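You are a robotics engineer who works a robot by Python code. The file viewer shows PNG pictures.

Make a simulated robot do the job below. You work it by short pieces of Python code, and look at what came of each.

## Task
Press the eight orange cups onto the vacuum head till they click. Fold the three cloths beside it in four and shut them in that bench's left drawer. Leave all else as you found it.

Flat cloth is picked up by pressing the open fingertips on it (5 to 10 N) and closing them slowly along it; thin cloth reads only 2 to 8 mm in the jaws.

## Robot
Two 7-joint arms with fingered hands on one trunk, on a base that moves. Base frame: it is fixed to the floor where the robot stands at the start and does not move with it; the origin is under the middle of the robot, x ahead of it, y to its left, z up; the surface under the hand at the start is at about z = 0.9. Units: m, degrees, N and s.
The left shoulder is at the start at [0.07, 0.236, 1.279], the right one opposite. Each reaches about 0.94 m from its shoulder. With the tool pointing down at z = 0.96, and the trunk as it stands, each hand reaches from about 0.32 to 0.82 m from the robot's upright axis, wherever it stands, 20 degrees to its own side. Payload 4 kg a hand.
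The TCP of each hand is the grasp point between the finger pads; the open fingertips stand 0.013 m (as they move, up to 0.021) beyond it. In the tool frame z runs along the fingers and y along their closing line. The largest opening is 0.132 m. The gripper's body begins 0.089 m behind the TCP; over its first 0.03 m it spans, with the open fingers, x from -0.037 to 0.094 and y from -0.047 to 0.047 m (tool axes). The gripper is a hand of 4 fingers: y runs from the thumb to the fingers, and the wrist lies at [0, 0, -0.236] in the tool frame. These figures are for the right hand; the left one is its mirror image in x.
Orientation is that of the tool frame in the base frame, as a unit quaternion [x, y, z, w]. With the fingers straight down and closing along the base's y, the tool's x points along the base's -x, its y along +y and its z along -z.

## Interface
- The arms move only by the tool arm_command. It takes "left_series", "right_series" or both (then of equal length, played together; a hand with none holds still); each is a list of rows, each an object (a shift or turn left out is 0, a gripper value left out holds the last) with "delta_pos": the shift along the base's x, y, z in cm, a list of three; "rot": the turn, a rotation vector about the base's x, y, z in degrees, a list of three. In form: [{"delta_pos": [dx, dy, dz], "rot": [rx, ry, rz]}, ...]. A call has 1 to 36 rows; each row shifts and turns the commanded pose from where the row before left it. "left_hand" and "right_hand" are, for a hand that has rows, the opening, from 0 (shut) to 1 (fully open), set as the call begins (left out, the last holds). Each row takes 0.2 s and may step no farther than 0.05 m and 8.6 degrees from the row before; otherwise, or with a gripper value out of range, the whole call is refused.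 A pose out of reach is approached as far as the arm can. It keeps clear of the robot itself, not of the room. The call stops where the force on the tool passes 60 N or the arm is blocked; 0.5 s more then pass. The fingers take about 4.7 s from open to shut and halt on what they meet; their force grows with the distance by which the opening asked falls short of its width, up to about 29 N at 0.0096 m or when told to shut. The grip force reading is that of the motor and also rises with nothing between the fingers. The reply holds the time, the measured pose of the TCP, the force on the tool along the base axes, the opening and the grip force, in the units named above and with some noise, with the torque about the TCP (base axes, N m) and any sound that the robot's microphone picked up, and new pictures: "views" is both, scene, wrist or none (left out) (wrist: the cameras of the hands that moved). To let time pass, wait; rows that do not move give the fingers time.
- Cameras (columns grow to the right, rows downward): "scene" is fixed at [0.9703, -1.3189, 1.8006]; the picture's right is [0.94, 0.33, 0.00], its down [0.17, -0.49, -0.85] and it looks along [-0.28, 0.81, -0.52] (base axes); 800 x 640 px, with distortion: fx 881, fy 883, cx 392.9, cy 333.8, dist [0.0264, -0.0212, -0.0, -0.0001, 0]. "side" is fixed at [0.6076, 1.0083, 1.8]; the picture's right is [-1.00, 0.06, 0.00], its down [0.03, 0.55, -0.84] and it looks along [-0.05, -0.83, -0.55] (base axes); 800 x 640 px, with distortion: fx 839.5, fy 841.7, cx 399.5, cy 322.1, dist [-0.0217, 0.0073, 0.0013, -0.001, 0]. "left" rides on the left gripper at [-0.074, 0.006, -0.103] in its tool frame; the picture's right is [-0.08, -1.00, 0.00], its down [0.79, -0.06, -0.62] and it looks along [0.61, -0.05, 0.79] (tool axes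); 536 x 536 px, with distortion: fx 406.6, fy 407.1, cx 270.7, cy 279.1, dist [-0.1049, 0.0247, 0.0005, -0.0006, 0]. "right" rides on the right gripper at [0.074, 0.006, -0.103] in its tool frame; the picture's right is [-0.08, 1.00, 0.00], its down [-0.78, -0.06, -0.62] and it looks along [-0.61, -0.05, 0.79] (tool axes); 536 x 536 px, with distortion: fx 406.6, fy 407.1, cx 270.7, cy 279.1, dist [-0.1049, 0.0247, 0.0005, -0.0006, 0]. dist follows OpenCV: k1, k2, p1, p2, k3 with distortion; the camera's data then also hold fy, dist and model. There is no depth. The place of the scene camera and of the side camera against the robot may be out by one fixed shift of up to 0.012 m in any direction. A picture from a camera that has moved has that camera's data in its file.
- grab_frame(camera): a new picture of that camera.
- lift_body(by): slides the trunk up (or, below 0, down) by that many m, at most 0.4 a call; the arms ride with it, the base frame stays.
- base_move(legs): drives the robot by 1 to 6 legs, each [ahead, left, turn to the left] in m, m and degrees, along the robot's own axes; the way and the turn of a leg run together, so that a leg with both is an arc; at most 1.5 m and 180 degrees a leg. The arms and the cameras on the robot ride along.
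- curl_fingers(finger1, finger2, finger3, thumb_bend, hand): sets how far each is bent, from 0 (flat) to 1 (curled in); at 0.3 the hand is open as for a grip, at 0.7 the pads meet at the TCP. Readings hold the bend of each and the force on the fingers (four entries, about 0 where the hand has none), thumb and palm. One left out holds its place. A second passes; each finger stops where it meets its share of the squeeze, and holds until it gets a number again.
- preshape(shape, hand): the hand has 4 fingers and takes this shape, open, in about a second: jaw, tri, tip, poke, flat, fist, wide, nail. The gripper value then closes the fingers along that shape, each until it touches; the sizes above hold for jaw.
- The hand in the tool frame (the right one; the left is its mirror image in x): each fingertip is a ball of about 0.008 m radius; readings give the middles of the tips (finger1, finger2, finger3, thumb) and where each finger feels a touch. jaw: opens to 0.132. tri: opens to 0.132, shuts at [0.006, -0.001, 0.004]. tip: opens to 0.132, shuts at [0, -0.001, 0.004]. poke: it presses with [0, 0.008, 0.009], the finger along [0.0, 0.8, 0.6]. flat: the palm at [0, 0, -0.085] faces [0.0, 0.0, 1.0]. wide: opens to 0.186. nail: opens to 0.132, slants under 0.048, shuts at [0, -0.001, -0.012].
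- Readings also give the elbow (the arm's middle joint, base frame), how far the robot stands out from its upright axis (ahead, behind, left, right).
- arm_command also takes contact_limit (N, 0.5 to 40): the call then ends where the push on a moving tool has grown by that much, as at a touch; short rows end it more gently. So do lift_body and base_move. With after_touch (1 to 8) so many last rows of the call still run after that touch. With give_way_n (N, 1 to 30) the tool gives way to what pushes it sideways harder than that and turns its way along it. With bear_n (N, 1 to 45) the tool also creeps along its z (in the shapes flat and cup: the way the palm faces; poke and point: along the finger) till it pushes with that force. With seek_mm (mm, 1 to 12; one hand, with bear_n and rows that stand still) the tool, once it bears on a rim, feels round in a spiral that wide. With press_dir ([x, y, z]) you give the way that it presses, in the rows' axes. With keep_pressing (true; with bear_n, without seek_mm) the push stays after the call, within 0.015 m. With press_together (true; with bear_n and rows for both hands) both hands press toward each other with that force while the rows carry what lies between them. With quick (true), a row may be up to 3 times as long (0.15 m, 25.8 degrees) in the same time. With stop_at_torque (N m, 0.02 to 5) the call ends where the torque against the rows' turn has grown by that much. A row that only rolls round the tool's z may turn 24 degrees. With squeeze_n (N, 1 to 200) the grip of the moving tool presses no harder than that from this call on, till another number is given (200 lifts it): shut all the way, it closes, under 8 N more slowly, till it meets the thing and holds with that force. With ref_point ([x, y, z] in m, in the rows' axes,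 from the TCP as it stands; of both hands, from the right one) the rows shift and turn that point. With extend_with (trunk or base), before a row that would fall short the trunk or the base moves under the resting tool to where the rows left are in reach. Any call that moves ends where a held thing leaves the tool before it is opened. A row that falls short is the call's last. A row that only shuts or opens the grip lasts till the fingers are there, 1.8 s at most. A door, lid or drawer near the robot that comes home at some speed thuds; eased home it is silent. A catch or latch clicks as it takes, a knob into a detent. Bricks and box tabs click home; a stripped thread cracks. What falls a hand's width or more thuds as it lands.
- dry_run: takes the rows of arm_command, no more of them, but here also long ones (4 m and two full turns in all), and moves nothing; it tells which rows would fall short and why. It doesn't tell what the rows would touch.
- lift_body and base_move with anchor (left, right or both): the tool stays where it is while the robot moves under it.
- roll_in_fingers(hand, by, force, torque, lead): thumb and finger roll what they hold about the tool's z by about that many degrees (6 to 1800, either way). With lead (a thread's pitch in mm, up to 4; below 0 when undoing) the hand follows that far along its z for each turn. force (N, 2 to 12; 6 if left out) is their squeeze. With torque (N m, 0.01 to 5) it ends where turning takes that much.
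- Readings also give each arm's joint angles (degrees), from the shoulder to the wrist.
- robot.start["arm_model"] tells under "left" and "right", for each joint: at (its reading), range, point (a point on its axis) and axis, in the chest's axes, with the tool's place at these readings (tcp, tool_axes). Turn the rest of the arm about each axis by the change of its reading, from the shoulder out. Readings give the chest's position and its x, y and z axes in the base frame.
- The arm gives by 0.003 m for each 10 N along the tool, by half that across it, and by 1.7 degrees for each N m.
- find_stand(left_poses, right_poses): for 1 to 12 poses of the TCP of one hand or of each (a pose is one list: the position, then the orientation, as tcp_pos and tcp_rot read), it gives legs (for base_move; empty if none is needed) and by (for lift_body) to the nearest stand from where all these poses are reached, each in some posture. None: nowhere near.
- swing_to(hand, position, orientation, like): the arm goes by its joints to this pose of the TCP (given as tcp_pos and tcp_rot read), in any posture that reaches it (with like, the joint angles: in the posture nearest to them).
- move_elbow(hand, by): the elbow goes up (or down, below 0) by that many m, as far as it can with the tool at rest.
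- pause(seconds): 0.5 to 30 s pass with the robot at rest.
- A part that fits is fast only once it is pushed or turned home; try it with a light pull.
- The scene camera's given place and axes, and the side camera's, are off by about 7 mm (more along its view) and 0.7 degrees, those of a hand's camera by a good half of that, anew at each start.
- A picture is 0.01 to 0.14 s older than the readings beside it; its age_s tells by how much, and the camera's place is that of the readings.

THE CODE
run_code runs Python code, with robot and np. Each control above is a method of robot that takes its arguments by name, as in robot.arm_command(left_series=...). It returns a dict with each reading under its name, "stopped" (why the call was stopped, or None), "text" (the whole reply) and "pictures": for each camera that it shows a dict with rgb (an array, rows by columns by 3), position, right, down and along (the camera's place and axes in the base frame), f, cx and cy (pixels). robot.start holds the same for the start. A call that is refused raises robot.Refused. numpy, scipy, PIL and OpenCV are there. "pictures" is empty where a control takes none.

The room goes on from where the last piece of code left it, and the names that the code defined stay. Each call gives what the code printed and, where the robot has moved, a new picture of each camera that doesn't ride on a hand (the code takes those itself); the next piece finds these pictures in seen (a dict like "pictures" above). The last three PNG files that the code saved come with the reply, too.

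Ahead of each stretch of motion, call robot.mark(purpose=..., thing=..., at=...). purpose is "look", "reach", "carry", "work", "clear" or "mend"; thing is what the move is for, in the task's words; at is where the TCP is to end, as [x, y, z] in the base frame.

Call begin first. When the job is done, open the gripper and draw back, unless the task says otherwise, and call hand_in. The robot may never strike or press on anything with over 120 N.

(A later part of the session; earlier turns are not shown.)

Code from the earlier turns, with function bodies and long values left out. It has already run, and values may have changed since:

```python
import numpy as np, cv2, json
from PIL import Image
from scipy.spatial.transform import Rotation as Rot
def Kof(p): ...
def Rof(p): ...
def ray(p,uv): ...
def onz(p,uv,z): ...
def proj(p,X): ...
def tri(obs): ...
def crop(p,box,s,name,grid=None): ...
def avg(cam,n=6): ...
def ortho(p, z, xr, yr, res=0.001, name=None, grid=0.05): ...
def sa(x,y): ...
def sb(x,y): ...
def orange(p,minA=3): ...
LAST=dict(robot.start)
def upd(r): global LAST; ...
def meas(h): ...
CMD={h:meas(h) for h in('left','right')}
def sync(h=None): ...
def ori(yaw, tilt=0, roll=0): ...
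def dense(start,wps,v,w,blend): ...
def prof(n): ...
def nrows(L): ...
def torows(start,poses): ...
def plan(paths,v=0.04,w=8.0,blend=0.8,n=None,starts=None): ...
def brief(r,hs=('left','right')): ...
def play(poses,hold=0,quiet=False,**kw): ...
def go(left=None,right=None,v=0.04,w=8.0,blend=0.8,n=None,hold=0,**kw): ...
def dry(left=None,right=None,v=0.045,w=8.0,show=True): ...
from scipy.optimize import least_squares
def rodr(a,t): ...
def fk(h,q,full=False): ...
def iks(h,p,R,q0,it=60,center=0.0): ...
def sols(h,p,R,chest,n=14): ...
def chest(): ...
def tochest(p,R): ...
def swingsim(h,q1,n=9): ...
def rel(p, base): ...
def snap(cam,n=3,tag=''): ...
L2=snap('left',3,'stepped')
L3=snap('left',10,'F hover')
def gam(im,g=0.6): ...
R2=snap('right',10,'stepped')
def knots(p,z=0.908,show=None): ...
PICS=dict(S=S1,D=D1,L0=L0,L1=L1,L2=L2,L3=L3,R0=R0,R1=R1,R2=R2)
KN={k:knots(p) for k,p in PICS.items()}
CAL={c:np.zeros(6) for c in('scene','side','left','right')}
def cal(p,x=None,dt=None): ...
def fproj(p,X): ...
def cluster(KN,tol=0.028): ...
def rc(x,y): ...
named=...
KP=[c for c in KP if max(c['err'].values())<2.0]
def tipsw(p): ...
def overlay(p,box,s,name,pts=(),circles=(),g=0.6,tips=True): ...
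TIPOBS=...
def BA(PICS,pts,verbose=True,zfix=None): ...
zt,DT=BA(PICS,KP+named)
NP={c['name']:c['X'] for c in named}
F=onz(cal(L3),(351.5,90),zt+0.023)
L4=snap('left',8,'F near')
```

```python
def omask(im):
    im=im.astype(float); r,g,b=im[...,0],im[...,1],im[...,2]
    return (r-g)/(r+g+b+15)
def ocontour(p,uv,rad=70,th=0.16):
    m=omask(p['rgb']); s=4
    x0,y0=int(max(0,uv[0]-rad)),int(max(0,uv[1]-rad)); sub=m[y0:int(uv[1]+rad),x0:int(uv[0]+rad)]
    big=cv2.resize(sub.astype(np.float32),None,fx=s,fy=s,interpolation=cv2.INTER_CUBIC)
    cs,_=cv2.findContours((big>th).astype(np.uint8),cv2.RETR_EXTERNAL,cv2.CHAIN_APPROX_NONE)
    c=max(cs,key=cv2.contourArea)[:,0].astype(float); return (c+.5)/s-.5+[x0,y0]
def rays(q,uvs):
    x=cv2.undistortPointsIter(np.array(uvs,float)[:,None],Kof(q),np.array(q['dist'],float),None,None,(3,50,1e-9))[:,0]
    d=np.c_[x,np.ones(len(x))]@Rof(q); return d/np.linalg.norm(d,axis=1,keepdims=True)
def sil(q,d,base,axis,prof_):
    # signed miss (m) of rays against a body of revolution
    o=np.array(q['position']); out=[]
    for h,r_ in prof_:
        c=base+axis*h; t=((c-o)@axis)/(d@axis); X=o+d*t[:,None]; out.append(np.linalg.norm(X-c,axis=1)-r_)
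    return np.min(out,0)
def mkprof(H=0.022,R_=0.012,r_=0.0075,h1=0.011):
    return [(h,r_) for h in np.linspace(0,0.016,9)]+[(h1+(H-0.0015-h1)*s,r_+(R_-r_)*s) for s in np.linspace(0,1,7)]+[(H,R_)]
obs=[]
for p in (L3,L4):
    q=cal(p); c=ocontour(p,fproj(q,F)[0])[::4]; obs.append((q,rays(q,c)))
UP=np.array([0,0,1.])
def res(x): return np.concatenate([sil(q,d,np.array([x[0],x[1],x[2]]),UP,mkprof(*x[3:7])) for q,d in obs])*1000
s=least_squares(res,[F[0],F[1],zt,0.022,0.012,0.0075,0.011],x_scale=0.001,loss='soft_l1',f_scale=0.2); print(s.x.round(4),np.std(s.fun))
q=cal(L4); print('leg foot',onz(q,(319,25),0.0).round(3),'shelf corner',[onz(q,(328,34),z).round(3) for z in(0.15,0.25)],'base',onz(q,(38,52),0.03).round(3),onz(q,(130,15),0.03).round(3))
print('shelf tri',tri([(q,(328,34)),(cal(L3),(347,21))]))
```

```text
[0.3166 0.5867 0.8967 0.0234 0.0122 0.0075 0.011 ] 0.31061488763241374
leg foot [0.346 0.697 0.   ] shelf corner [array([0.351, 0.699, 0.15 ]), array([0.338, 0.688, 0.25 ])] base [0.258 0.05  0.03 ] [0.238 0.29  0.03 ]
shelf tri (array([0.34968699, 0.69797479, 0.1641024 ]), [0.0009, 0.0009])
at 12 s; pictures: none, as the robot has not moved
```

```python
CUP=mkprof(0.023,0.0121,0.0075,0.011)
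Fx=s.x[:2].copy(); R_=ori(165); t=np.r_[Fx,0]+R_.apply([0,0.001,0])
robot.mark(purpose='reach',thing='orange cup at the far left of the bench',at=[t[0],t[1],0.914])
go(left=[((t[0],t[1],0.921),R_)],v=0.02,quiet=True)
rows=[{'delta_pos':[0,0,-0.2]}]*8+[{'delta_pos':[0,0,0.15]}]
r=upd(robot.arm_command(left_series=rows,contact_limit=2.5,after_touch=1)); sync('left'); brief(r,['left'])
L5=snap('left',5,'F at'); overlay(L5,(130,150,420,360),4,'a.png',circles=[((Fx[0],Fx[1],0.92),0.012),((Fx[0],Fx[1],0.897),0.0075)])
```

```text
left pos [0.3148 0.5856 0.9159] cmd-meas mm [0. 0. 0.] dR 0.0 F [-0.2, 0.3, 0.1] w 0.042 g 0.1 ff [0.0, 0.0, 0.1, 0.0, 0.0, 0.0] q [90.4, 69.8, -122.4, 121.2, -61.9, -16.0, 27.3]
{'stopped': None, 't': 15.0, "left joints allow a turn about the tool's z of": [200.0, -140.0], 'a touch in row 5; it went on from row 9': ''}
TEXT: left joints allow a turn about the tool's z of: [200.0, -140.0] | a touch in row 5; it went on from row 9
at 15 s; pictures: scene, side, a.png
```

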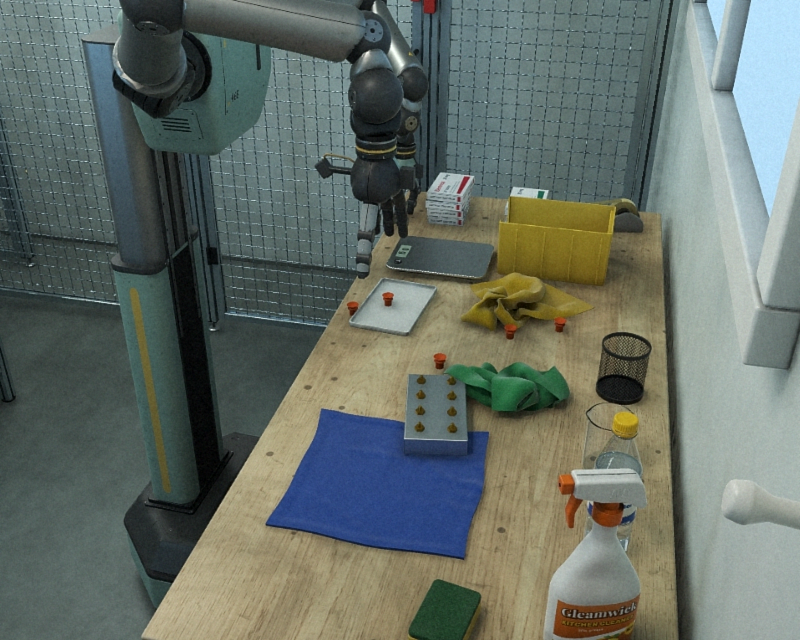

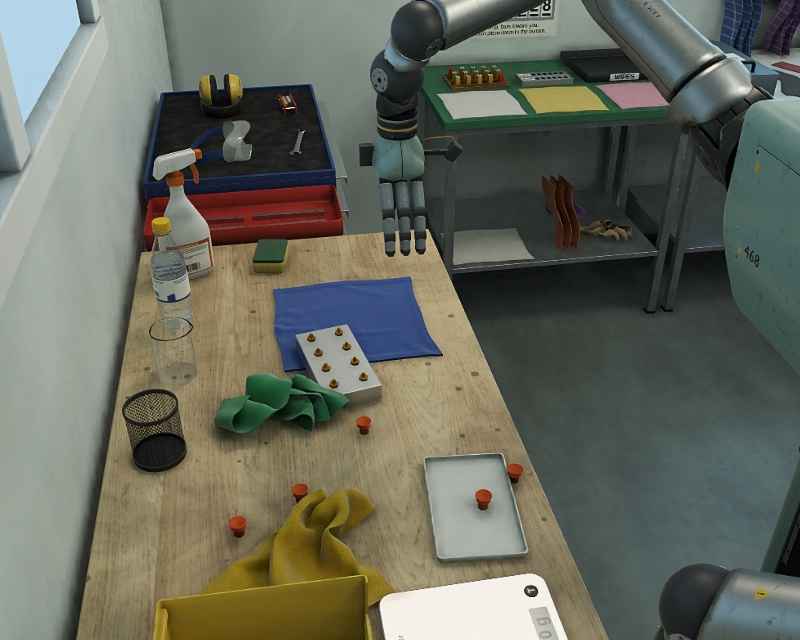

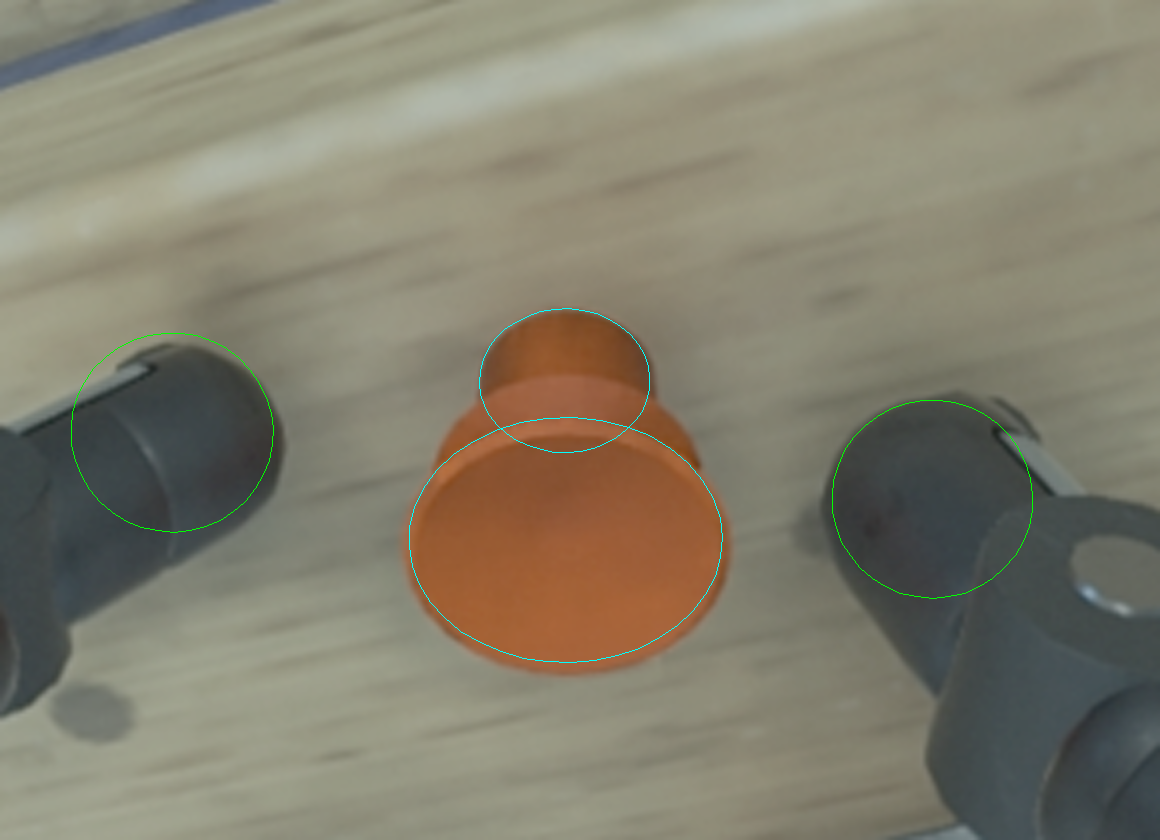

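```python
def mkprof(H=0.022,R_=0.012,r_=0.0075,hb=0.013,rb=0.0105):
    return [(h,r_) for h in np.linspace(0,0.012,7)]+[(hb-0.0015,rb-0.0015),(hb,rb),(hb+0.001,rb),(H-0.003,R_-0.0015),(H-0.001,R_),(H,R_)]
obs=[]
for p in (L3,L4,L5):
    q=cal(p); c=ocontour(p,fproj(q,F)[0])[::4]; obs.append((q,rays(q,c)))
def res(x): return np.concatenate([sil(q,d,np.array([x[0],x[1],x[2]]),UP,mkprof(*x[3:8])) for q,d in obs])*1000
s=least_squares(res,[F[0],F[1],zt,0.022,0.012,0.0075,0.013,0.0105],x_scale=0.001,loss='soft_l1',f_scale=0.2); print(s.x.round(4),np.std(s.fun))
def res1(x): 
    q,d=obs[2]; return sil(q,d,np.array([x[0],x[1],0.901]),UP,mkprof(*x[2:7]))*1000
s1=least_squares(res1,[F[0],F[1],0.022,0.012,0.0075,0.013,0.0105],x_scale=0.001,loss='soft_l1',f_scale=0.2); print(s1.x.round(4),np.std(s1.fun))
P_,R_=meas('left'); print('cup in tool',R_.inv().apply(s.x[:3]-P_).round(4),R_.inv().apply(np.r_[s1.x[:2],0.901]-P_).round(4))
```

```text
[0.3164 0.5869 0.8976 0.0238 0.0121 0.0074 0.0152 0.0107] 0.24936453645445938
[0.3142 0.5873 0.0231 0.0119 0.0072 0.0148 0.0104] 0.06739885291624104
cup in tool [ 0.0012 -0.0015  0.0183] [-0.001  -0.0015  0.0149]
at 15 s; pictures: none, as the robot has not moved
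```

```python
CUP=mkprof(0.023,0.012,0.0073,0.0149,0.0105)
r=go(left=[(None,None)],n=1,hold=5,left_hand=0.0,squeeze_n=12); print(LAST['left_fingertips'])
L6=snap('left',4,'F closed')
robot.mark(purpose='carry',thing='orange cup to the vacuum head',at=[0.684,-0.236,0.96])
P_,R_=CMD['left']
go(left=[(P_+[0,0,0.04],None)],v=0.02)
L7=snap('left',4,'F lifted')
Image.fromarray(np.hstack([overlay(p,(170,180,370,360),3,None) for p in (L6,L7)])).save('a.png')
```

```text
left pos [0.3149 0.5856 0.9159] cmd-meas mm [-0.1  0.   0. ] dR 0.0 F [-0.3, 0.1, 0.1] w 0.0129 g 5.0 ff [0.0, 3.5, 0.0, 0.0, 3.6, 0.0] q [90.4, 69.8, -122.4, 121.1, -61.9, -16.0, 27.3]
{'stopped': None, 't': 17.7, "left joints allow a turn about the tool's z of": [200.0, -140.0]}
TEXT: left joints allow a turn about the tool's z of: [200.0, -140.0]
[[-0.0231, 0.0868, 0.0001], [-0.0003, 0.0125, 0.0047], [0.0231, 0.0852, 0.0007], [0.0001, -0.016, 0.0028]]
left pos [0.3151 0.5861 0.9555] cmd-meas mm [-0.3 -0.5  0.4] dR 0.0 F [0.0, 0.2, 0.0] w 0.0129 g 5.2 ff [0.0, 3.7, 0.1, 0.0, 3.7, 0.1] q [94.9, 72.6, -119.4, 125.2, -68.7, -13.0, 29.9]
{'stopped': None, 't': 18.7, "left joints allow a turn about the tool's z of": [200.0, -140.0]}
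TEXT: left joints allow a turn about the tool's z of: [200.0, -140.0]
at 19 s; pictures: scene, side, a.png
```

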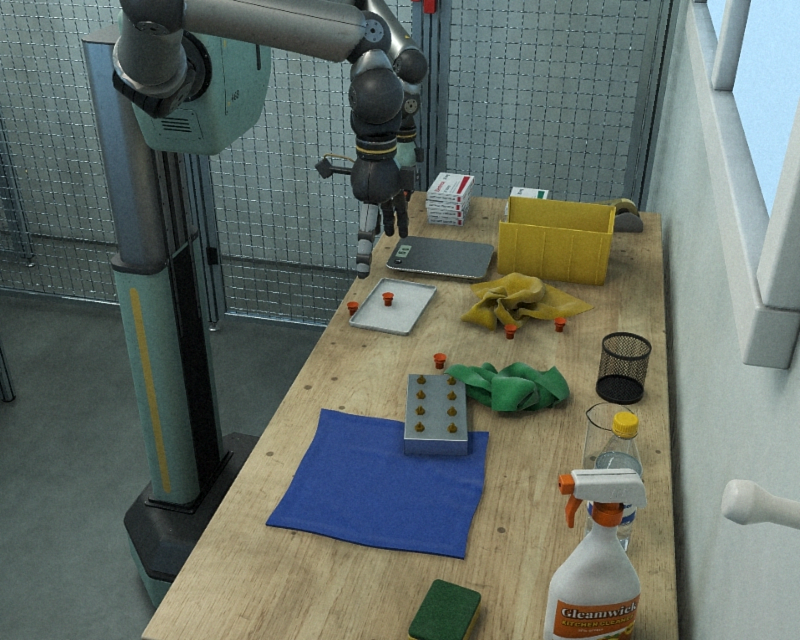

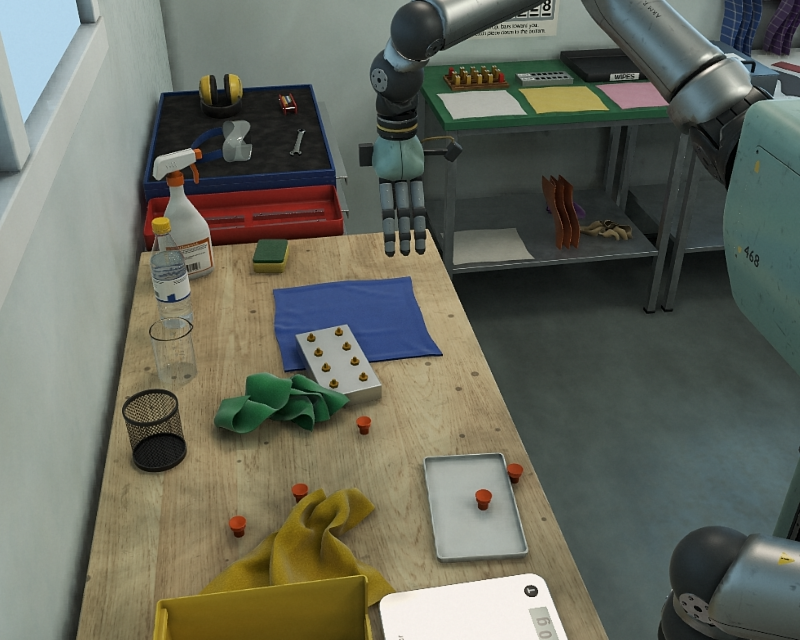

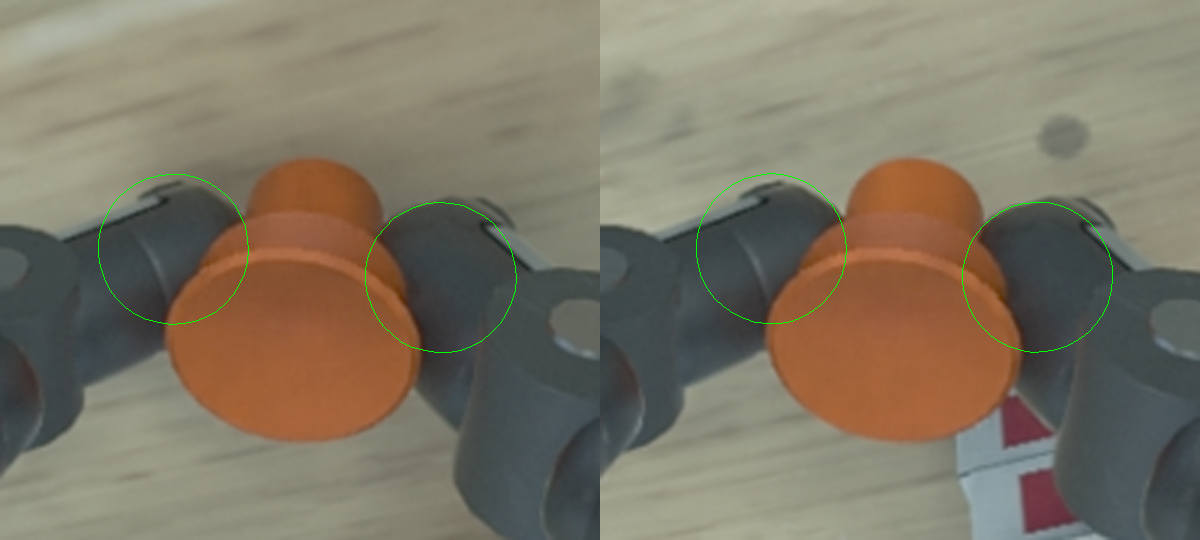

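```python
def fitheld(p,h,z0=None):
    q=cal(p); P_,R_=p['tcp']; c=ocontour(p,fproj(q,P_+R_.apply([0,-0.001,0.002]))[0])[::3]; d=rays(q,c)
    def pose(x): 
        a=np.array([x[3],x[4],-1.]); a/=np.linalg.norm(a); return P_+R_.apply(x[:3]),R_.apply(a)
    def res(x):
        b,a=pose(x); e=sil(q,d,b,a,CUP)*1000; e=np.where(e<0,e*0.4,e)
        return np.r_[e,(x[2]-(z0 or 0.0148))/0.0001]
    s=least_squares(res,[0,-0.001,0.0148,0,0],x_scale=[.001,.001,.001,.05,.05],loss='cauchy',f_scale=0.1)
    a=np.array([s.x[3],s.x[4],-1.]); a/=np.linalg.norm(a)
    return s.x[:3],a,np.median(np.abs(s.fun))
b,a,e=fitheld(L7,'left'); print(b.round(4),a.round(3),e)
def onplane_tool(p,uv,x):
    q=cal(p); P_,R_=p['tcp']; o,d=ray(q,uv); o=R_.inv().apply(o-P_); d=R_.inv().apply(d); return o+d*(x-o[0])/d[0]
crop(gam(L7['rgb']),(0,0,536,536),2,'a.png',50)
NIP={}
a1=NP['n11'];a2=NP['n12'];a3=NP['n41'];a4=NP['n42']
for i in range(4): NIP[f'n{i+1}1']=a1+(a3-a1)*i/3; NIP[f'n{i+1}2']=a2+(a4-a2)*i/3
def margin(h,p,R,base,zc,q0):
    bx,by,bh=base; Ri=Rot.from_euler('z',-bh,degrees=True)
    q,e,m=iks(h,Ri.apply(np.array(p)-[bx,by,zc])-[0.004,0,0],Ri*R,q0,45,1.0); return (m if e<0.002 else -1),q
qA=[95,10,-120,70,-62,15,30]
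T=[('B',(*NP['B'][:2],0.916),150),('A',(*NP['A'][:2],0.92),150),('C',(*NP['C'][:2],0.916),150),('D',(*NP['D'][:2],0.916),150),('E',(*NP['E'][:2],0.916),150),('G',(0.66,0.34,0.916),150)]+[(k,(*NIP[k][:2],0.95),107) for k in('n11','n12','n41','n42')]
for zc in (1.33,1.38):
  for base in [(0.06,-0.15,5),(0.08,-0.15,5),(0.10,-0.15,5),(0.12,-0.15,5),(0.10,-0.2,5),(0.12,-0.2,5),(0.12,-0.1,5)]:
    print(zc,base,{k:int(margin('left',p,ori(y),base,zc,qA)[0]) for k,p,y in T})
```

```text
[ 0.0009 -0.0029  0.0148] [-0.032  0.086 -0.996] 0.9655227595468802
1.33 (0.06, -0.15, 5) {'B': 9, 'A': 16, 'C': 21, 'D': 19, 'E': -1, 'G': 18, 'n11': 21, 'n12': 20, 'n41': -1, 'n42': -1}
1.33 (0.08, -0.15, 5) {'B': 6, 'A': 16, 'C': 21, 'D': 19, 'E': -1, 'G': 18, 'n11': 22, 'n12': 21, 'n41': 0, 'n42': -1}
1.33 (0.1, -0.15, 5) {'B': 2, 'A': 13, 'C': 21, 'D': 20, 'E': 10, 'G': 18, 'n11': 22, 'n12': 21, 'n41': 2, 'n42': -1}
1.33 (0.12, -0.15, 5) {'B': 0, 'A': 9, 'C': 22, 'D': 20, 'E': 18, 'G': 18, 'n11': 22, 'n12': 22, 'n41': 4, 'n42': 1}
1.33 (0.1, -0.2, 5) {'B': 4, 'A': 14, 'C': 21, 'D': 19, 'E': 0, 'G': 17, 'n11': 22, 'n12': 21, 'n41': 11, 'n42': 8}
1.33 (0.12, -0.2, 5) {'B': 1, 'A': 12, 'C': 21, 'D': 19, 'E': 18, 'G': 17, 'n11': 22, 'n12': 22, 'n41': 13, 'n42': 10}
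1.33 (0.12, -0.1, 5) {'B': 0, 'A': 8, 'C': 22, 'D': 20, 'E': 18, 'G': 18, 'n11': 19, 'n12': 19, 'n41': -1, 'n42': -1}
1.38 (0.06, -0.15, 5) {'B': 15, 'A': 19, 'C': 22, 'D': 21, 'E': -1, 'G': 21, 'n11': 21, 'n12': 20, 'n41': -1, 'n42': -1}
1.38 (0.08, -0.15, 5) {'B': 12, 'A': 19, 'C': 22, 'D': 21, 'E': -1, 'G': 21, 'n11': 21, 'n12': 21, 'n41': -1, 'n42': -1}
1.38 (0.1, -0.15, 5) {'B': 9, 'A': 18, 'C': 22, 'D': 21, 'E': 0, 'G': 21, 'n11': 22, 'n12': 21, 'n41': 0, 'n42': -1}
1.38 (0.12, -0.15, 5) {'B': 6, 'A': 15, 'C': 22, 'D': 21, 'E': 20, 'G': 21, 'n11': 22, 'n12': 21, 'n41': 3, 'n42': 0}
1.38 (0.1, -0.2, 5) {'B': 10, 'A': 18, 'C': 22, 'D': 21, 'E': -1, 'G': 21, 'n11': 22, 'n12': 21, 'n41': 10, 'n42': 6}
1.38 (0.12, -0.2, 5) {'B': 8, 'A': 18, 'C': 22, 'D': 21, 'E': 13, 'G': 21, 'n11': 22, 'n12': 22, 'n41': 12, 'n42': 9}
1.38 (0.12, -0.1, 5) {'B': 6, 'A': 14, 'C': 22, 'D': 21, 'E': 21, 'G': 21, 'n11': 19, 'n12': 19, 'n41': -1, 'n42': -1}
at 19 s; pictures: a.png
```

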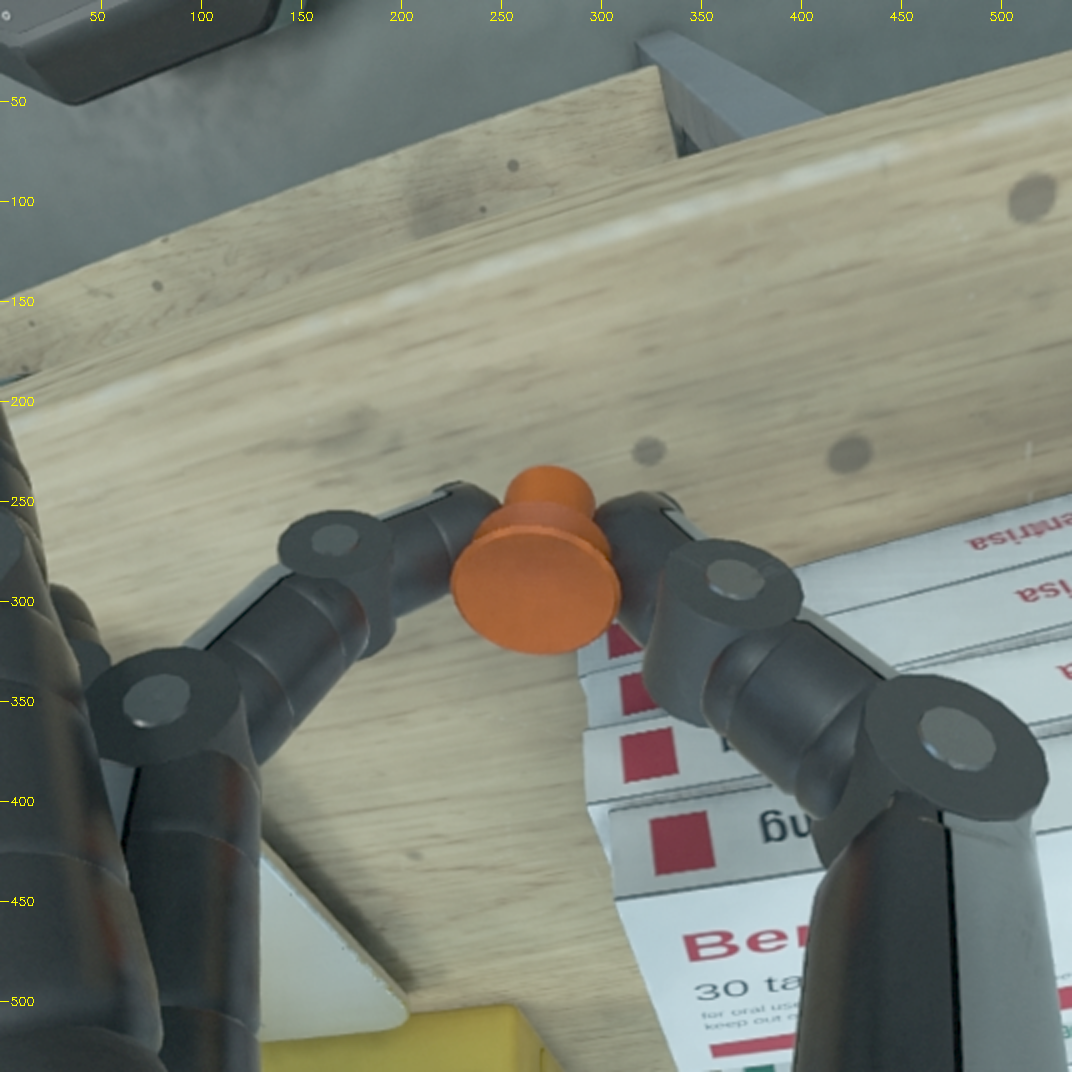

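```python
go(left=[((0.30,0.575,1.0),ori(180))],v=0.025,quiet=True)
L8=snap('left',3,'edge1')
r=upd(robot.base_move(legs=[[0,-0.423,0]])); sync(); brief(r); print(LAST['robot x, y, heading'])
L9=snap('left',8,'edge2')
crop(gam(L9['rgb']),(0,0,536,536),2,'a.png',50); crop(gam(L8['rgb']),(0,0,536,536),1.5,'b.png',50)
m=omask(L9['rgb']); Image.fromarray(cv2.resize((np.clip(m[200:360,190:350]/0.4,0,1)*255).astype(np.uint8),None,fx=4,fy=4)).save('c.png')
```

```text
left pos [0.3371 0.1655 1.    ] cmd-meas mm [0. 0. 0.] dR 0.0 F [-0.1, 0.2, 0.0] w 0.0117 g 5.5 ff [0.0, 4.3, 0.0, 0.0, 4.3, 0.1] q [99.1, 75.8, -115.2, 132.4, -76.0, -9.4, 49.9]
right pos [ 0.5623 -0.5772  1.1971] cmd-meas mm [0. 0. 0.] dR 0.0 F [-0.2, 0.0, -0.4] w 0.132 g 0.1 ff [0.0, 0.1, 0.0, 0.1, 0.0, 0.0] q [-35.0, 132.2, 29.4, 98.7, -71.1, 31.2, 37.6]
{'stopped': None, 't': 22.6}
[0.0157, -0.2103, 4.7]
at 23 s; pictures: scene, side, a.png, b.png, c.png
```

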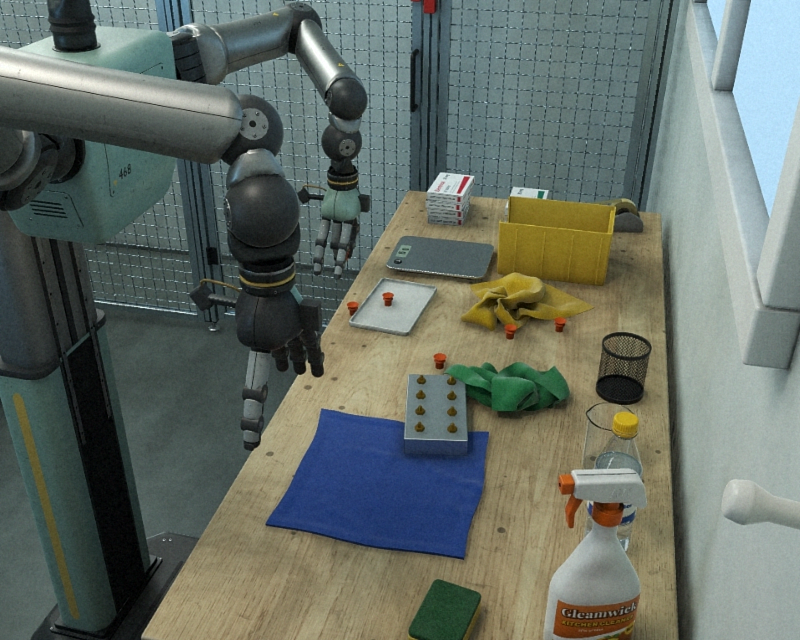

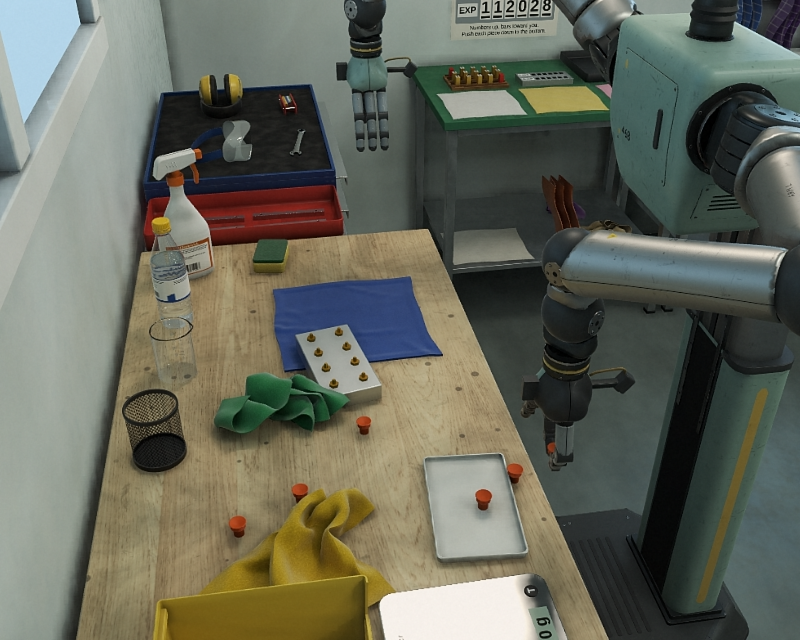

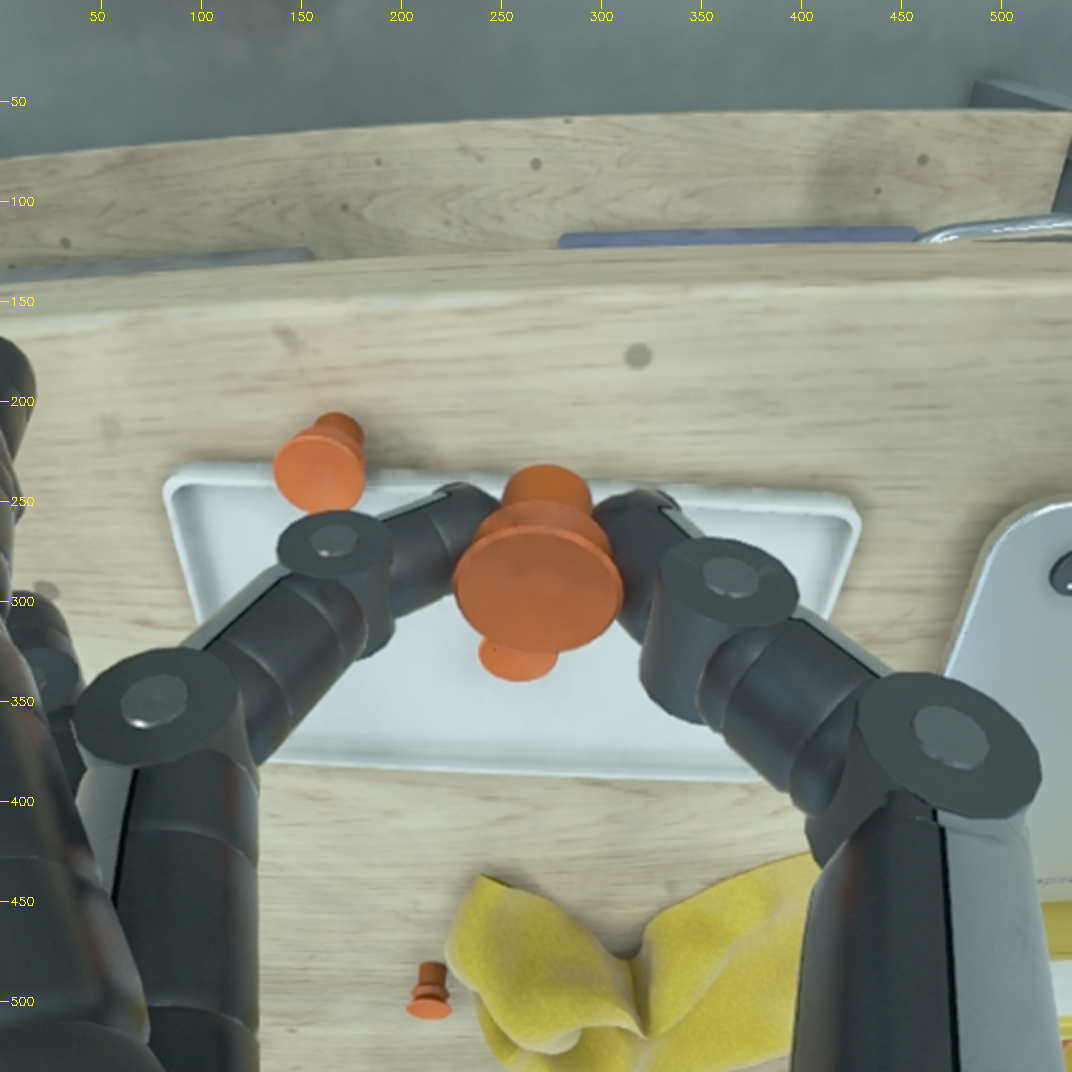

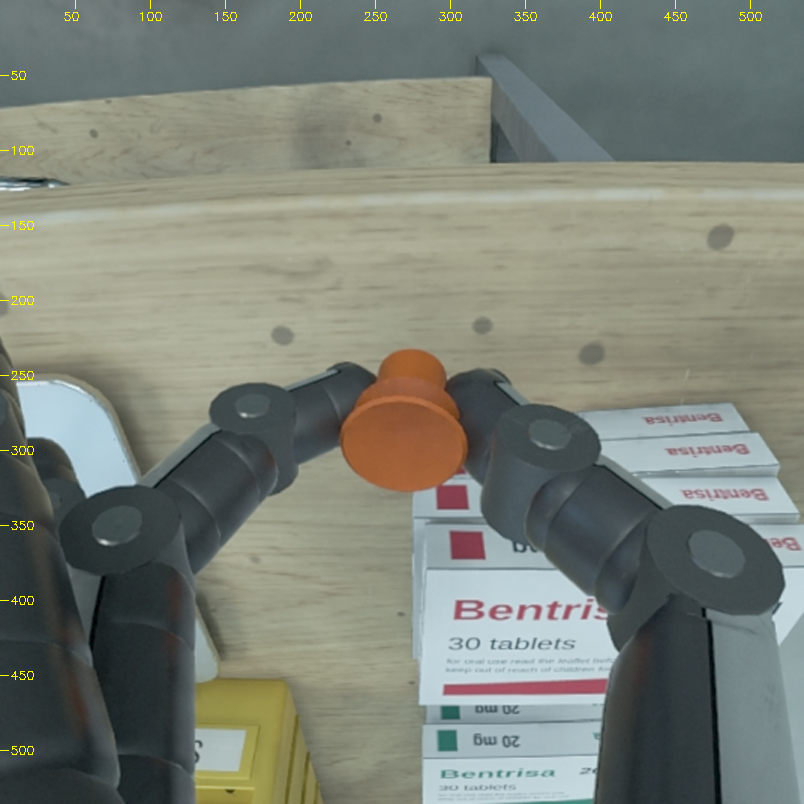

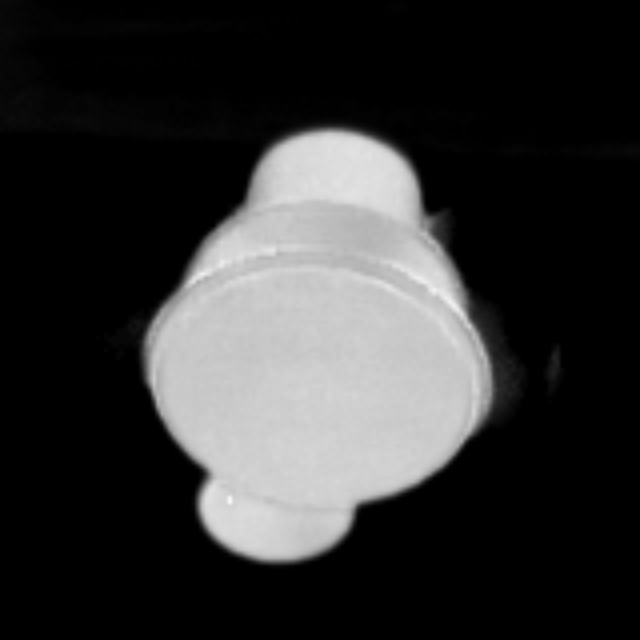

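```python
q=cal(L9)
for uv in[(5,79),(100,69),(250,60),(480,55)]: print(onz(q,uv,0.164).round(3))
print('edge',[onz(q,uv,0.901).round(3) for uv in[(20,163),(270,148),(520,146)]])
for p in (L8,L9):
    b,a,e=fitheld(p,'left'); print(b.round(4),a.round(3),e)
for nm,uv in dict(f_dip=(167,270),f_pip=(77,351),t_dip=(365,289),t_pip=(475,368)).items(): print(nm,onplane_tool(L9,uv,-0.0095).round(4))
```

```text
[ 0.465 -0.419  0.164]
[ 0.441 -0.198  0.164]
[0.41  0.125 0.164]
[0.36  0.612 0.164]
edge [array([0.346, 0.034, 0.901]), array([0.333, 0.166, 0.901]), array([0.321, 0.295, 0.901])]
[-0.0029 -0.0024  0.0087] [-0.029  0.075 -0.997] 0.05948702051151063
[ 0.0008 -0.0025  0.0148] [-0.039  0.06  -0.997] 0.810363235574419
f_dip [-0.0095  0.0273 -0.0131]
f_pip [-0.0095  0.0409 -0.0434]
t_dip [-0.0095 -0.0265 -0.0167]
t_pip [-0.0095 -0.0473 -0.0432]
at 23 s; pictures: none, as the robot has not moved
```

```python
def fitheld(p,h,th=0.16):
    q=cal(p); P_,R_=p['tcp']; c=ocontour(p,fproj(q,P_+R_.apply([0,-0.001,0.0]))[0],th=th)[::3]; d=rays(q,c)
    def pose(x): 
        a=np.array([x[3],x[4],-1.]); a/=np.linalg.norm(a); return P_+R_.apply(x[:3]),R_.apply(a)
    def res(x):
        b,a=pose(x); e=sil(q,d,b,a,CUP)*1000; return np.where(e<0,e*0.6,e)
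    s=least_squares(res,[-0.002,-0.002,0.0095,0,0.03],x_scale=[.001,.001,.001,.05,.05],loss='soft_l1',f_scale=0.1)
    s=least_squares(res,s.x,x_scale=[.001,.001,.001,.05,.05],loss='cauchy',f_scale=0.1)
    a=np.array([s.x[3],s.x[4],-1.]); a/=np.linalg.norm(a)
    return s.x[:3],a,np.median(np.abs(s.fun))
for p in (L6,L8,L9):
    b,a,e=fitheld(p,'left'); print(b.round(4),a.round(3),e)
def level(yaw,a):
    R0_=ori(yaw); v=R0_.apply(a); ax=np.cross(v,UP); s=np.linalg.norm(ax)
    return Rot.from_rotvec(ax/max(s,1e-9)*np.arcsin(s))*R0_
r=upd(robot.base_move(legs=[[0.12,0,0]])); sync(); brief(r); print(LAST['robot x, y, heading'])
Rt=level(135,a); tgt=NIP['n42']+[0,0,0.025]-Rt.apply(b)
path=[((0.52,0.06,1.04),ori(160)),(tgt+[-0.02,0.03,0.045],Rt),(tgt,Rt)]
r=dry(left=path+[(tgt-[0,0,0.04],Rt)],show=False); print(r['text'].split('\n')[0][:330])
if 'every row' in r['text']:
    go(left=path,squeeze_n=25)
    L10=snap('left',6,'n42 hover'); overlay(L10,(0,0,536,536),2,'a.png',pts=list(NIP.values()))
```

```text
[-0.0024 -0.0024  0.0093] [-0.026  0.094 -0.995] 0.03540120287814086
[-0.0027 -0.0024  0.0089] [-0.025  0.076 -0.997] 0.07113979627458492
[-0.0022 -0.0022  0.0096] [-0.039  0.063 -0.997] 0.07982085787260185
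left pos [0.4557 0.1759 0.9994] cmd-meas mm [0. 0. 0.] dR 0.0 F [-0.3, 0.6, -0.5] w 0.0117 g 5.7 ff [0.0, 4.3, 0.1, 0.1, 4.2, 0.0] q [99.1, 75.9, -115.2, 132.5, -76.0, -9.4, 49.9]
right pos [ 0.6812 -0.5661  1.1972] cmd-meas mm [0. 0. 0.] dR 0.0 F [-0.1, -0.2, -0.2] w 0.132 g 0.0 ff [0.0, 0.0, 0.0, 0.0, 0.0, 0.0] q [-34.9, 132.2, 29.5, 98.8, -71.2, 31.1, 37.6]
{'stopped': None, 't': 24.6}
[0.133, -0.1957, 4.3]
every row is in reach
left pos [ 0.6843 -0.2393  0.9816] cmd-meas mm [ 0.8  0.4 -0.3] dR 0.1 F [-0.1, 0.1, 0.0] w 0.0108 g 11.5 ff [0.1, 8.8, 0.0, 0.0, 9.1, 0.0] q [94.0, -10.9, -117.2, 60.9, -67.3, 20.8, 24.5]
{'stopped': None, 't': 28.5, "left joints allow a turn about the tool's z of": [220.0, -160.0]}
TEXT: left joints allow a turn about the tool's z of: [220.0, -160.0]
at 29 s; pictures: scene, side, a.png
```

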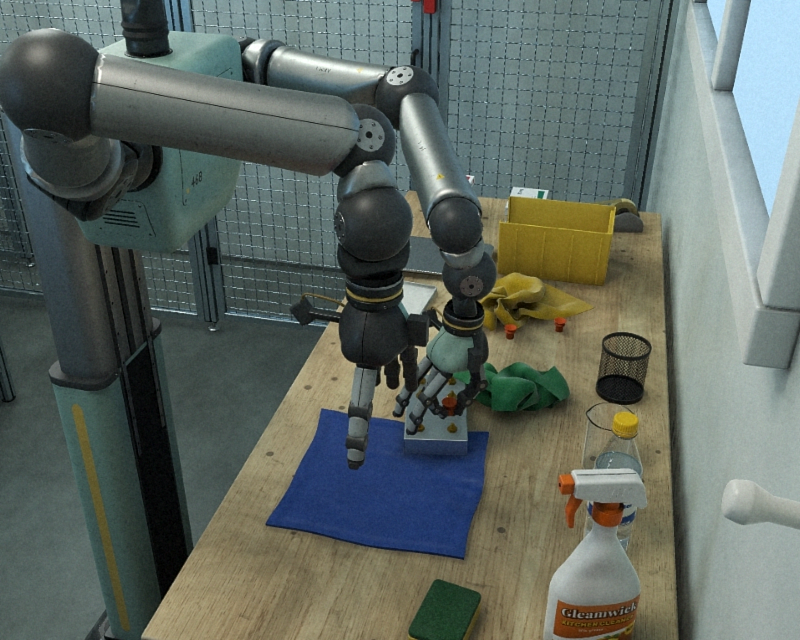

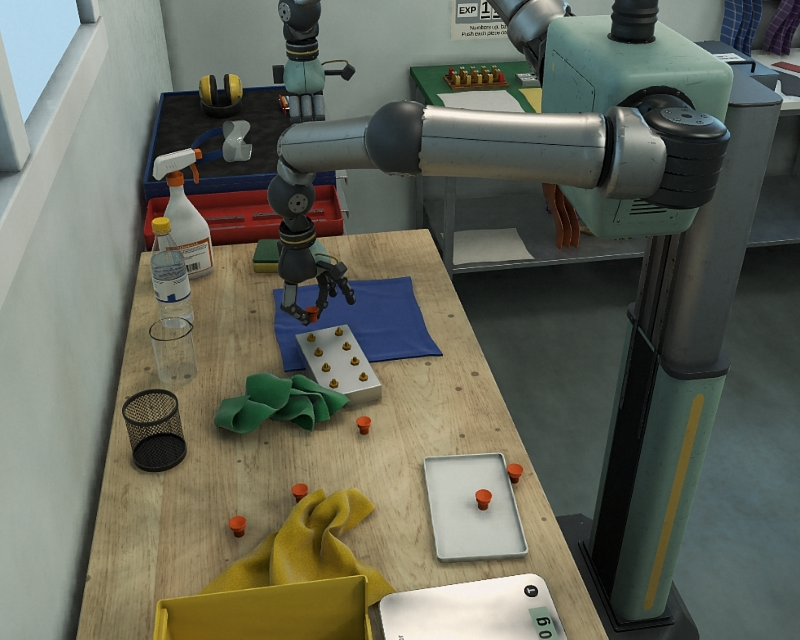

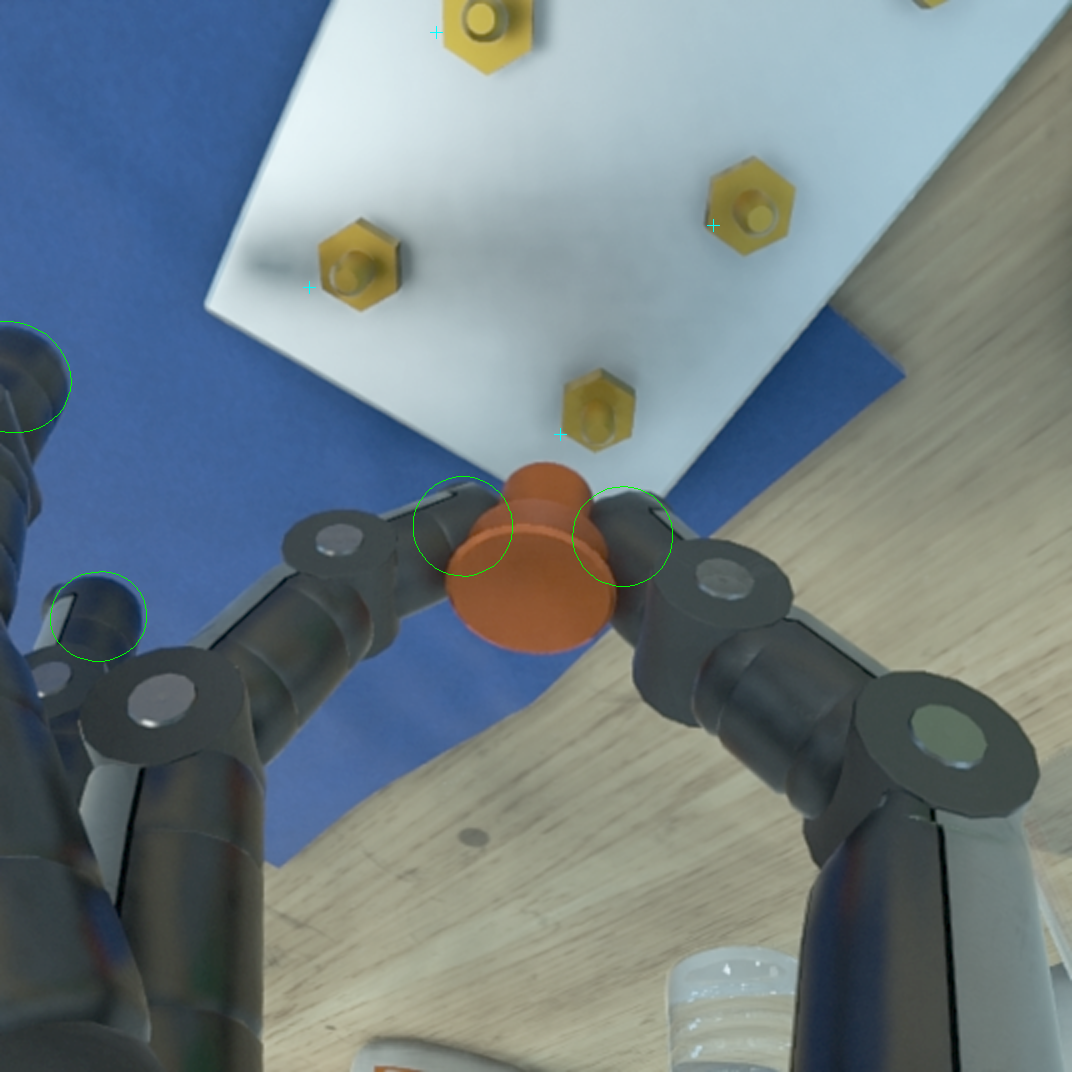

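```python
def bmask(im):
    im=im.astype(float); r,g,b=im[...,0],im[...,1],im[...,2]
    return (g-b)/(r+g+b+15), (r-g)/(r+g+b+15)
def nipblobs(p):
    yb,rg=bmask(p['rgb']); s=3
    m=np.where(rg<0.15,yb,0).astype(np.float32); big=cv2.resize(m,None,fx=s,fy=s,interpolation=cv2.INTER_LINEAR)
    cs,_=cv2.findContours((big>0.10).astype(np.uint8),cv2.RETR_EXTERNAL,cv2.CHAIN_APPROX_NONE); out=[]
    for c in cs:
        A=cv2.contourArea(c)/s/s
        if 150<A<5000:
            hull=cv2.contourArea(cv2.convexHull(c))/s/s
            cc=(c[:,0]+.5)/s-.5; out.append((cc.mean(0),cc,A,A/hull))
    return out
HEAD=dict(c=np.mean(list(NIP.values()),0),yaw=np.arctan2(*(NP['n12']-NP['n11']+NP['n42']-NP['n41'])[[1,0]]),R=0.0092,hh=0.004,ph=0.,H=0.013)
def headpts(c,yaw,tilt=0.023):
    ex=np.array([np.cos(yaw),np.sin(yaw),-0.012]); ey=np.array([np.sin(yaw),-np.cos(yaw),tilt])
    return {f'n{i+1}{j+1}':c+ey*0.046*(i-1.5)+ex*0.052*(j-0.5) for i in range(4) for j in range(2)}
def nipmodel(q,tip,yaw,R_,hh,ph,H):
    t=yaw+ph+np.arange(6)*np.pi/3; hx=np.stack([np.cos(t),np.sin(t),0*t],1)*R_
    t=np.arange(12)*np.pi/6; cr=np.stack([np.cos(t),np.sin(t),0*t],1)
    pts=np.vstack([tip+hx-[0,0,H],tip+hx-[0,0,H-hh],tip+cr*0.0025,tip+cr*0.0035-[0,0,0.003]])
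    uv=fproj(q,pts); return uv[cv2.convexHull(uv.astype(np.float32),returnPoints=False)[:,0]]
def polyd(poly,c):
    e=np.roll(poly,-1,0)-poly; n=np.stack([e[:,1],-e[:,0]],1); n/=np.linalg.norm(n,axis=1,keepdims=True)+1e-12
    if ((poly.mean(0)-poly[0])@n[0])>0: n=-n
    return np.max(np.einsum('ijk,jk->ij',c[:,None]-poly[None],n),1)
def fithead(p,free=False,zprior=None,skip=(),verbose=True):
    q=cal(p); bl=nipblobs(p); N=headpts(HEAD['c'],HEAD['yaw']); use={}
    for k,X in N.items():
        if k in skip: continue
        uv=fproj(q,X-[0,0,0.009])[0]
        if not bl: break
        b=min(bl,key=lambda b:np.linalg.norm(b[0]-uv))
        if np.linalg.norm(b[0]-uv)<42 and b[3]>0.9 and b[2]>400:
            c=b[1]; c=c[(c>2).all(1)&(c<533).all(1)]
            if len(c)>0.6*len(b[1]): use[k]=c[::4]
    def res(x):
        N=headpts(x[:3],x[3]); g=x[4:7] if free else (HEAD['R'],HEAD['hh'],HEAD['ph'])
        o=[polyd(nipmodel(q,N[k],x[3],*g,HEAD['H']),c) for k,c in use.items()]
        return np.concatenate(o)
    best=None
    for ph in ([0,0.26,0.52,0.78] if free else [0]):
        x0=np.r_[HEAD['c'],HEAD['yaw']]
        if free: x0=np.r_[x0,HEAD['R'],HEAD['hh'],ph]
        xs=[.001]*3+[.01]+([.001,.001,.1] if free else [])
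        s=least_squares(res,x0,x_scale=xs,loss='soft_l1',f_scale=0.5,diff_step=1e-4)
        s=least_squares(lambda y:res(s.x+y*xs),np.zeros(len(x0)),loss='cauchy',f_scale=0.5); 
        x=None
        if best is None or s.cost<best[0]: best=(s.cost,ph,s)
    return best,use,res,xs
def fithead(p,free=False,skip=(),verbose=True,zp=None):
    q=cal(p); bl=nipblobs(p); N=headpts(HEAD['c'],HEAD['yaw']); use={}
    for k,X in N.items():
        if k in skip or not bl: continue
        uv=fproj(q,X-[0,0,0.009])[0]; b=min(bl,key=lambda b:np.linalg.norm(b[0]-uv))
        if np.linalg.norm(b[0]-uv)<42 and b[3]>0.9 and b[2]>400:
            c=b[1]; c=c[(c>2).all(1)&(c<533).all(1)]
            if len(c)>0.6*len(b[1]): use[k]=c[::4]
    xs=np.array([.001]*3+[.01]+([.001,.001,.1] if free else []))
    def res(x):
        N=headpts(x[:3],x[3]); g=x[4:7] if free else (HEAD['R'],HEAD['hh'],HEAD['ph'])
        o=[polyd(nipmodel(q,N[k],x[3],*g,HEAD['H']),c) for k,c in use.items()]
        if len(use)<2: o.append(np.ones(40)*(x[3]-HEAD['yaw'])/0.005); o.append(np.ones(40)*(x[2]-HEAD['c'][2])/0.001)
        return np.concatenate(o)
    best=None
    for ph in ([0,0.35,0.7] if free else [0]):
        x0=np.r_[HEAD['c'],HEAD['yaw']]
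        if free: x0=np.r_[x0,HEAD['R'],HEAD['hh'],ph]
        s=least_squares(lambda y:res(x0+(y-1)*xs),np.ones(len(x0)),loss='soft_l1',f_scale=0.5,diff_step=1e-3)
        if best is None or s.cost<best[0]: best=(s.cost,x0+(s.x-1)*xs,np.median(np.abs(s.fun)))
    x=best[1]
    if verbose: print('head',list(use),x.round(4),'res px',round(best[2],2))
    return x,use
x,use=fithead(L10,free=True); print(HEAD)
b,a,e=fitheld(L10,'left'); print(b.round(4),a.round(3),e)
q=cal(L10); N=headpts(x[:3],x[3]); c=cv2.resize(gam(L10['rgb'])[0:280,100:440],None,fx=3.5,fy=3.5,interpolation=cv2.INTER_CUBIC)
for k in use:
    f=lambda uv:((uv-[100,0]+.5)*3.5-.5).round().astype(np.int32)
    cv2.polylines(c,[f(nipmodel(q,N[k],x[3],*x[4:7],0.013))],True,(255,0,0),1); cv2.drawMarker(c,tuple(f(fproj(q,N[k]))[0].tolist()),(0,0,255),0,10)
Image.fromarray(c).save('a.png')
```

```text
head ['n31', 'n32', 'n41', 'n42'] [ 0.643  -0.1709  0.9491  0.29    0.0078  0.0038 -0.0014] res px 0.24
{'c': array([ 0.6395796 , -0.1771674 ,  0.94551709]), 'yaw': np.float64(0.29161587386881993), 'R': 0.0092, 'hh': 0.004, 'ph': 0.0, 'H': 0.013}
[-0.0024 -0.0018  0.0094] [-0.022  0.103 -0.994] 0.04945392811860358
at 29 s; pictures: a.png
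```

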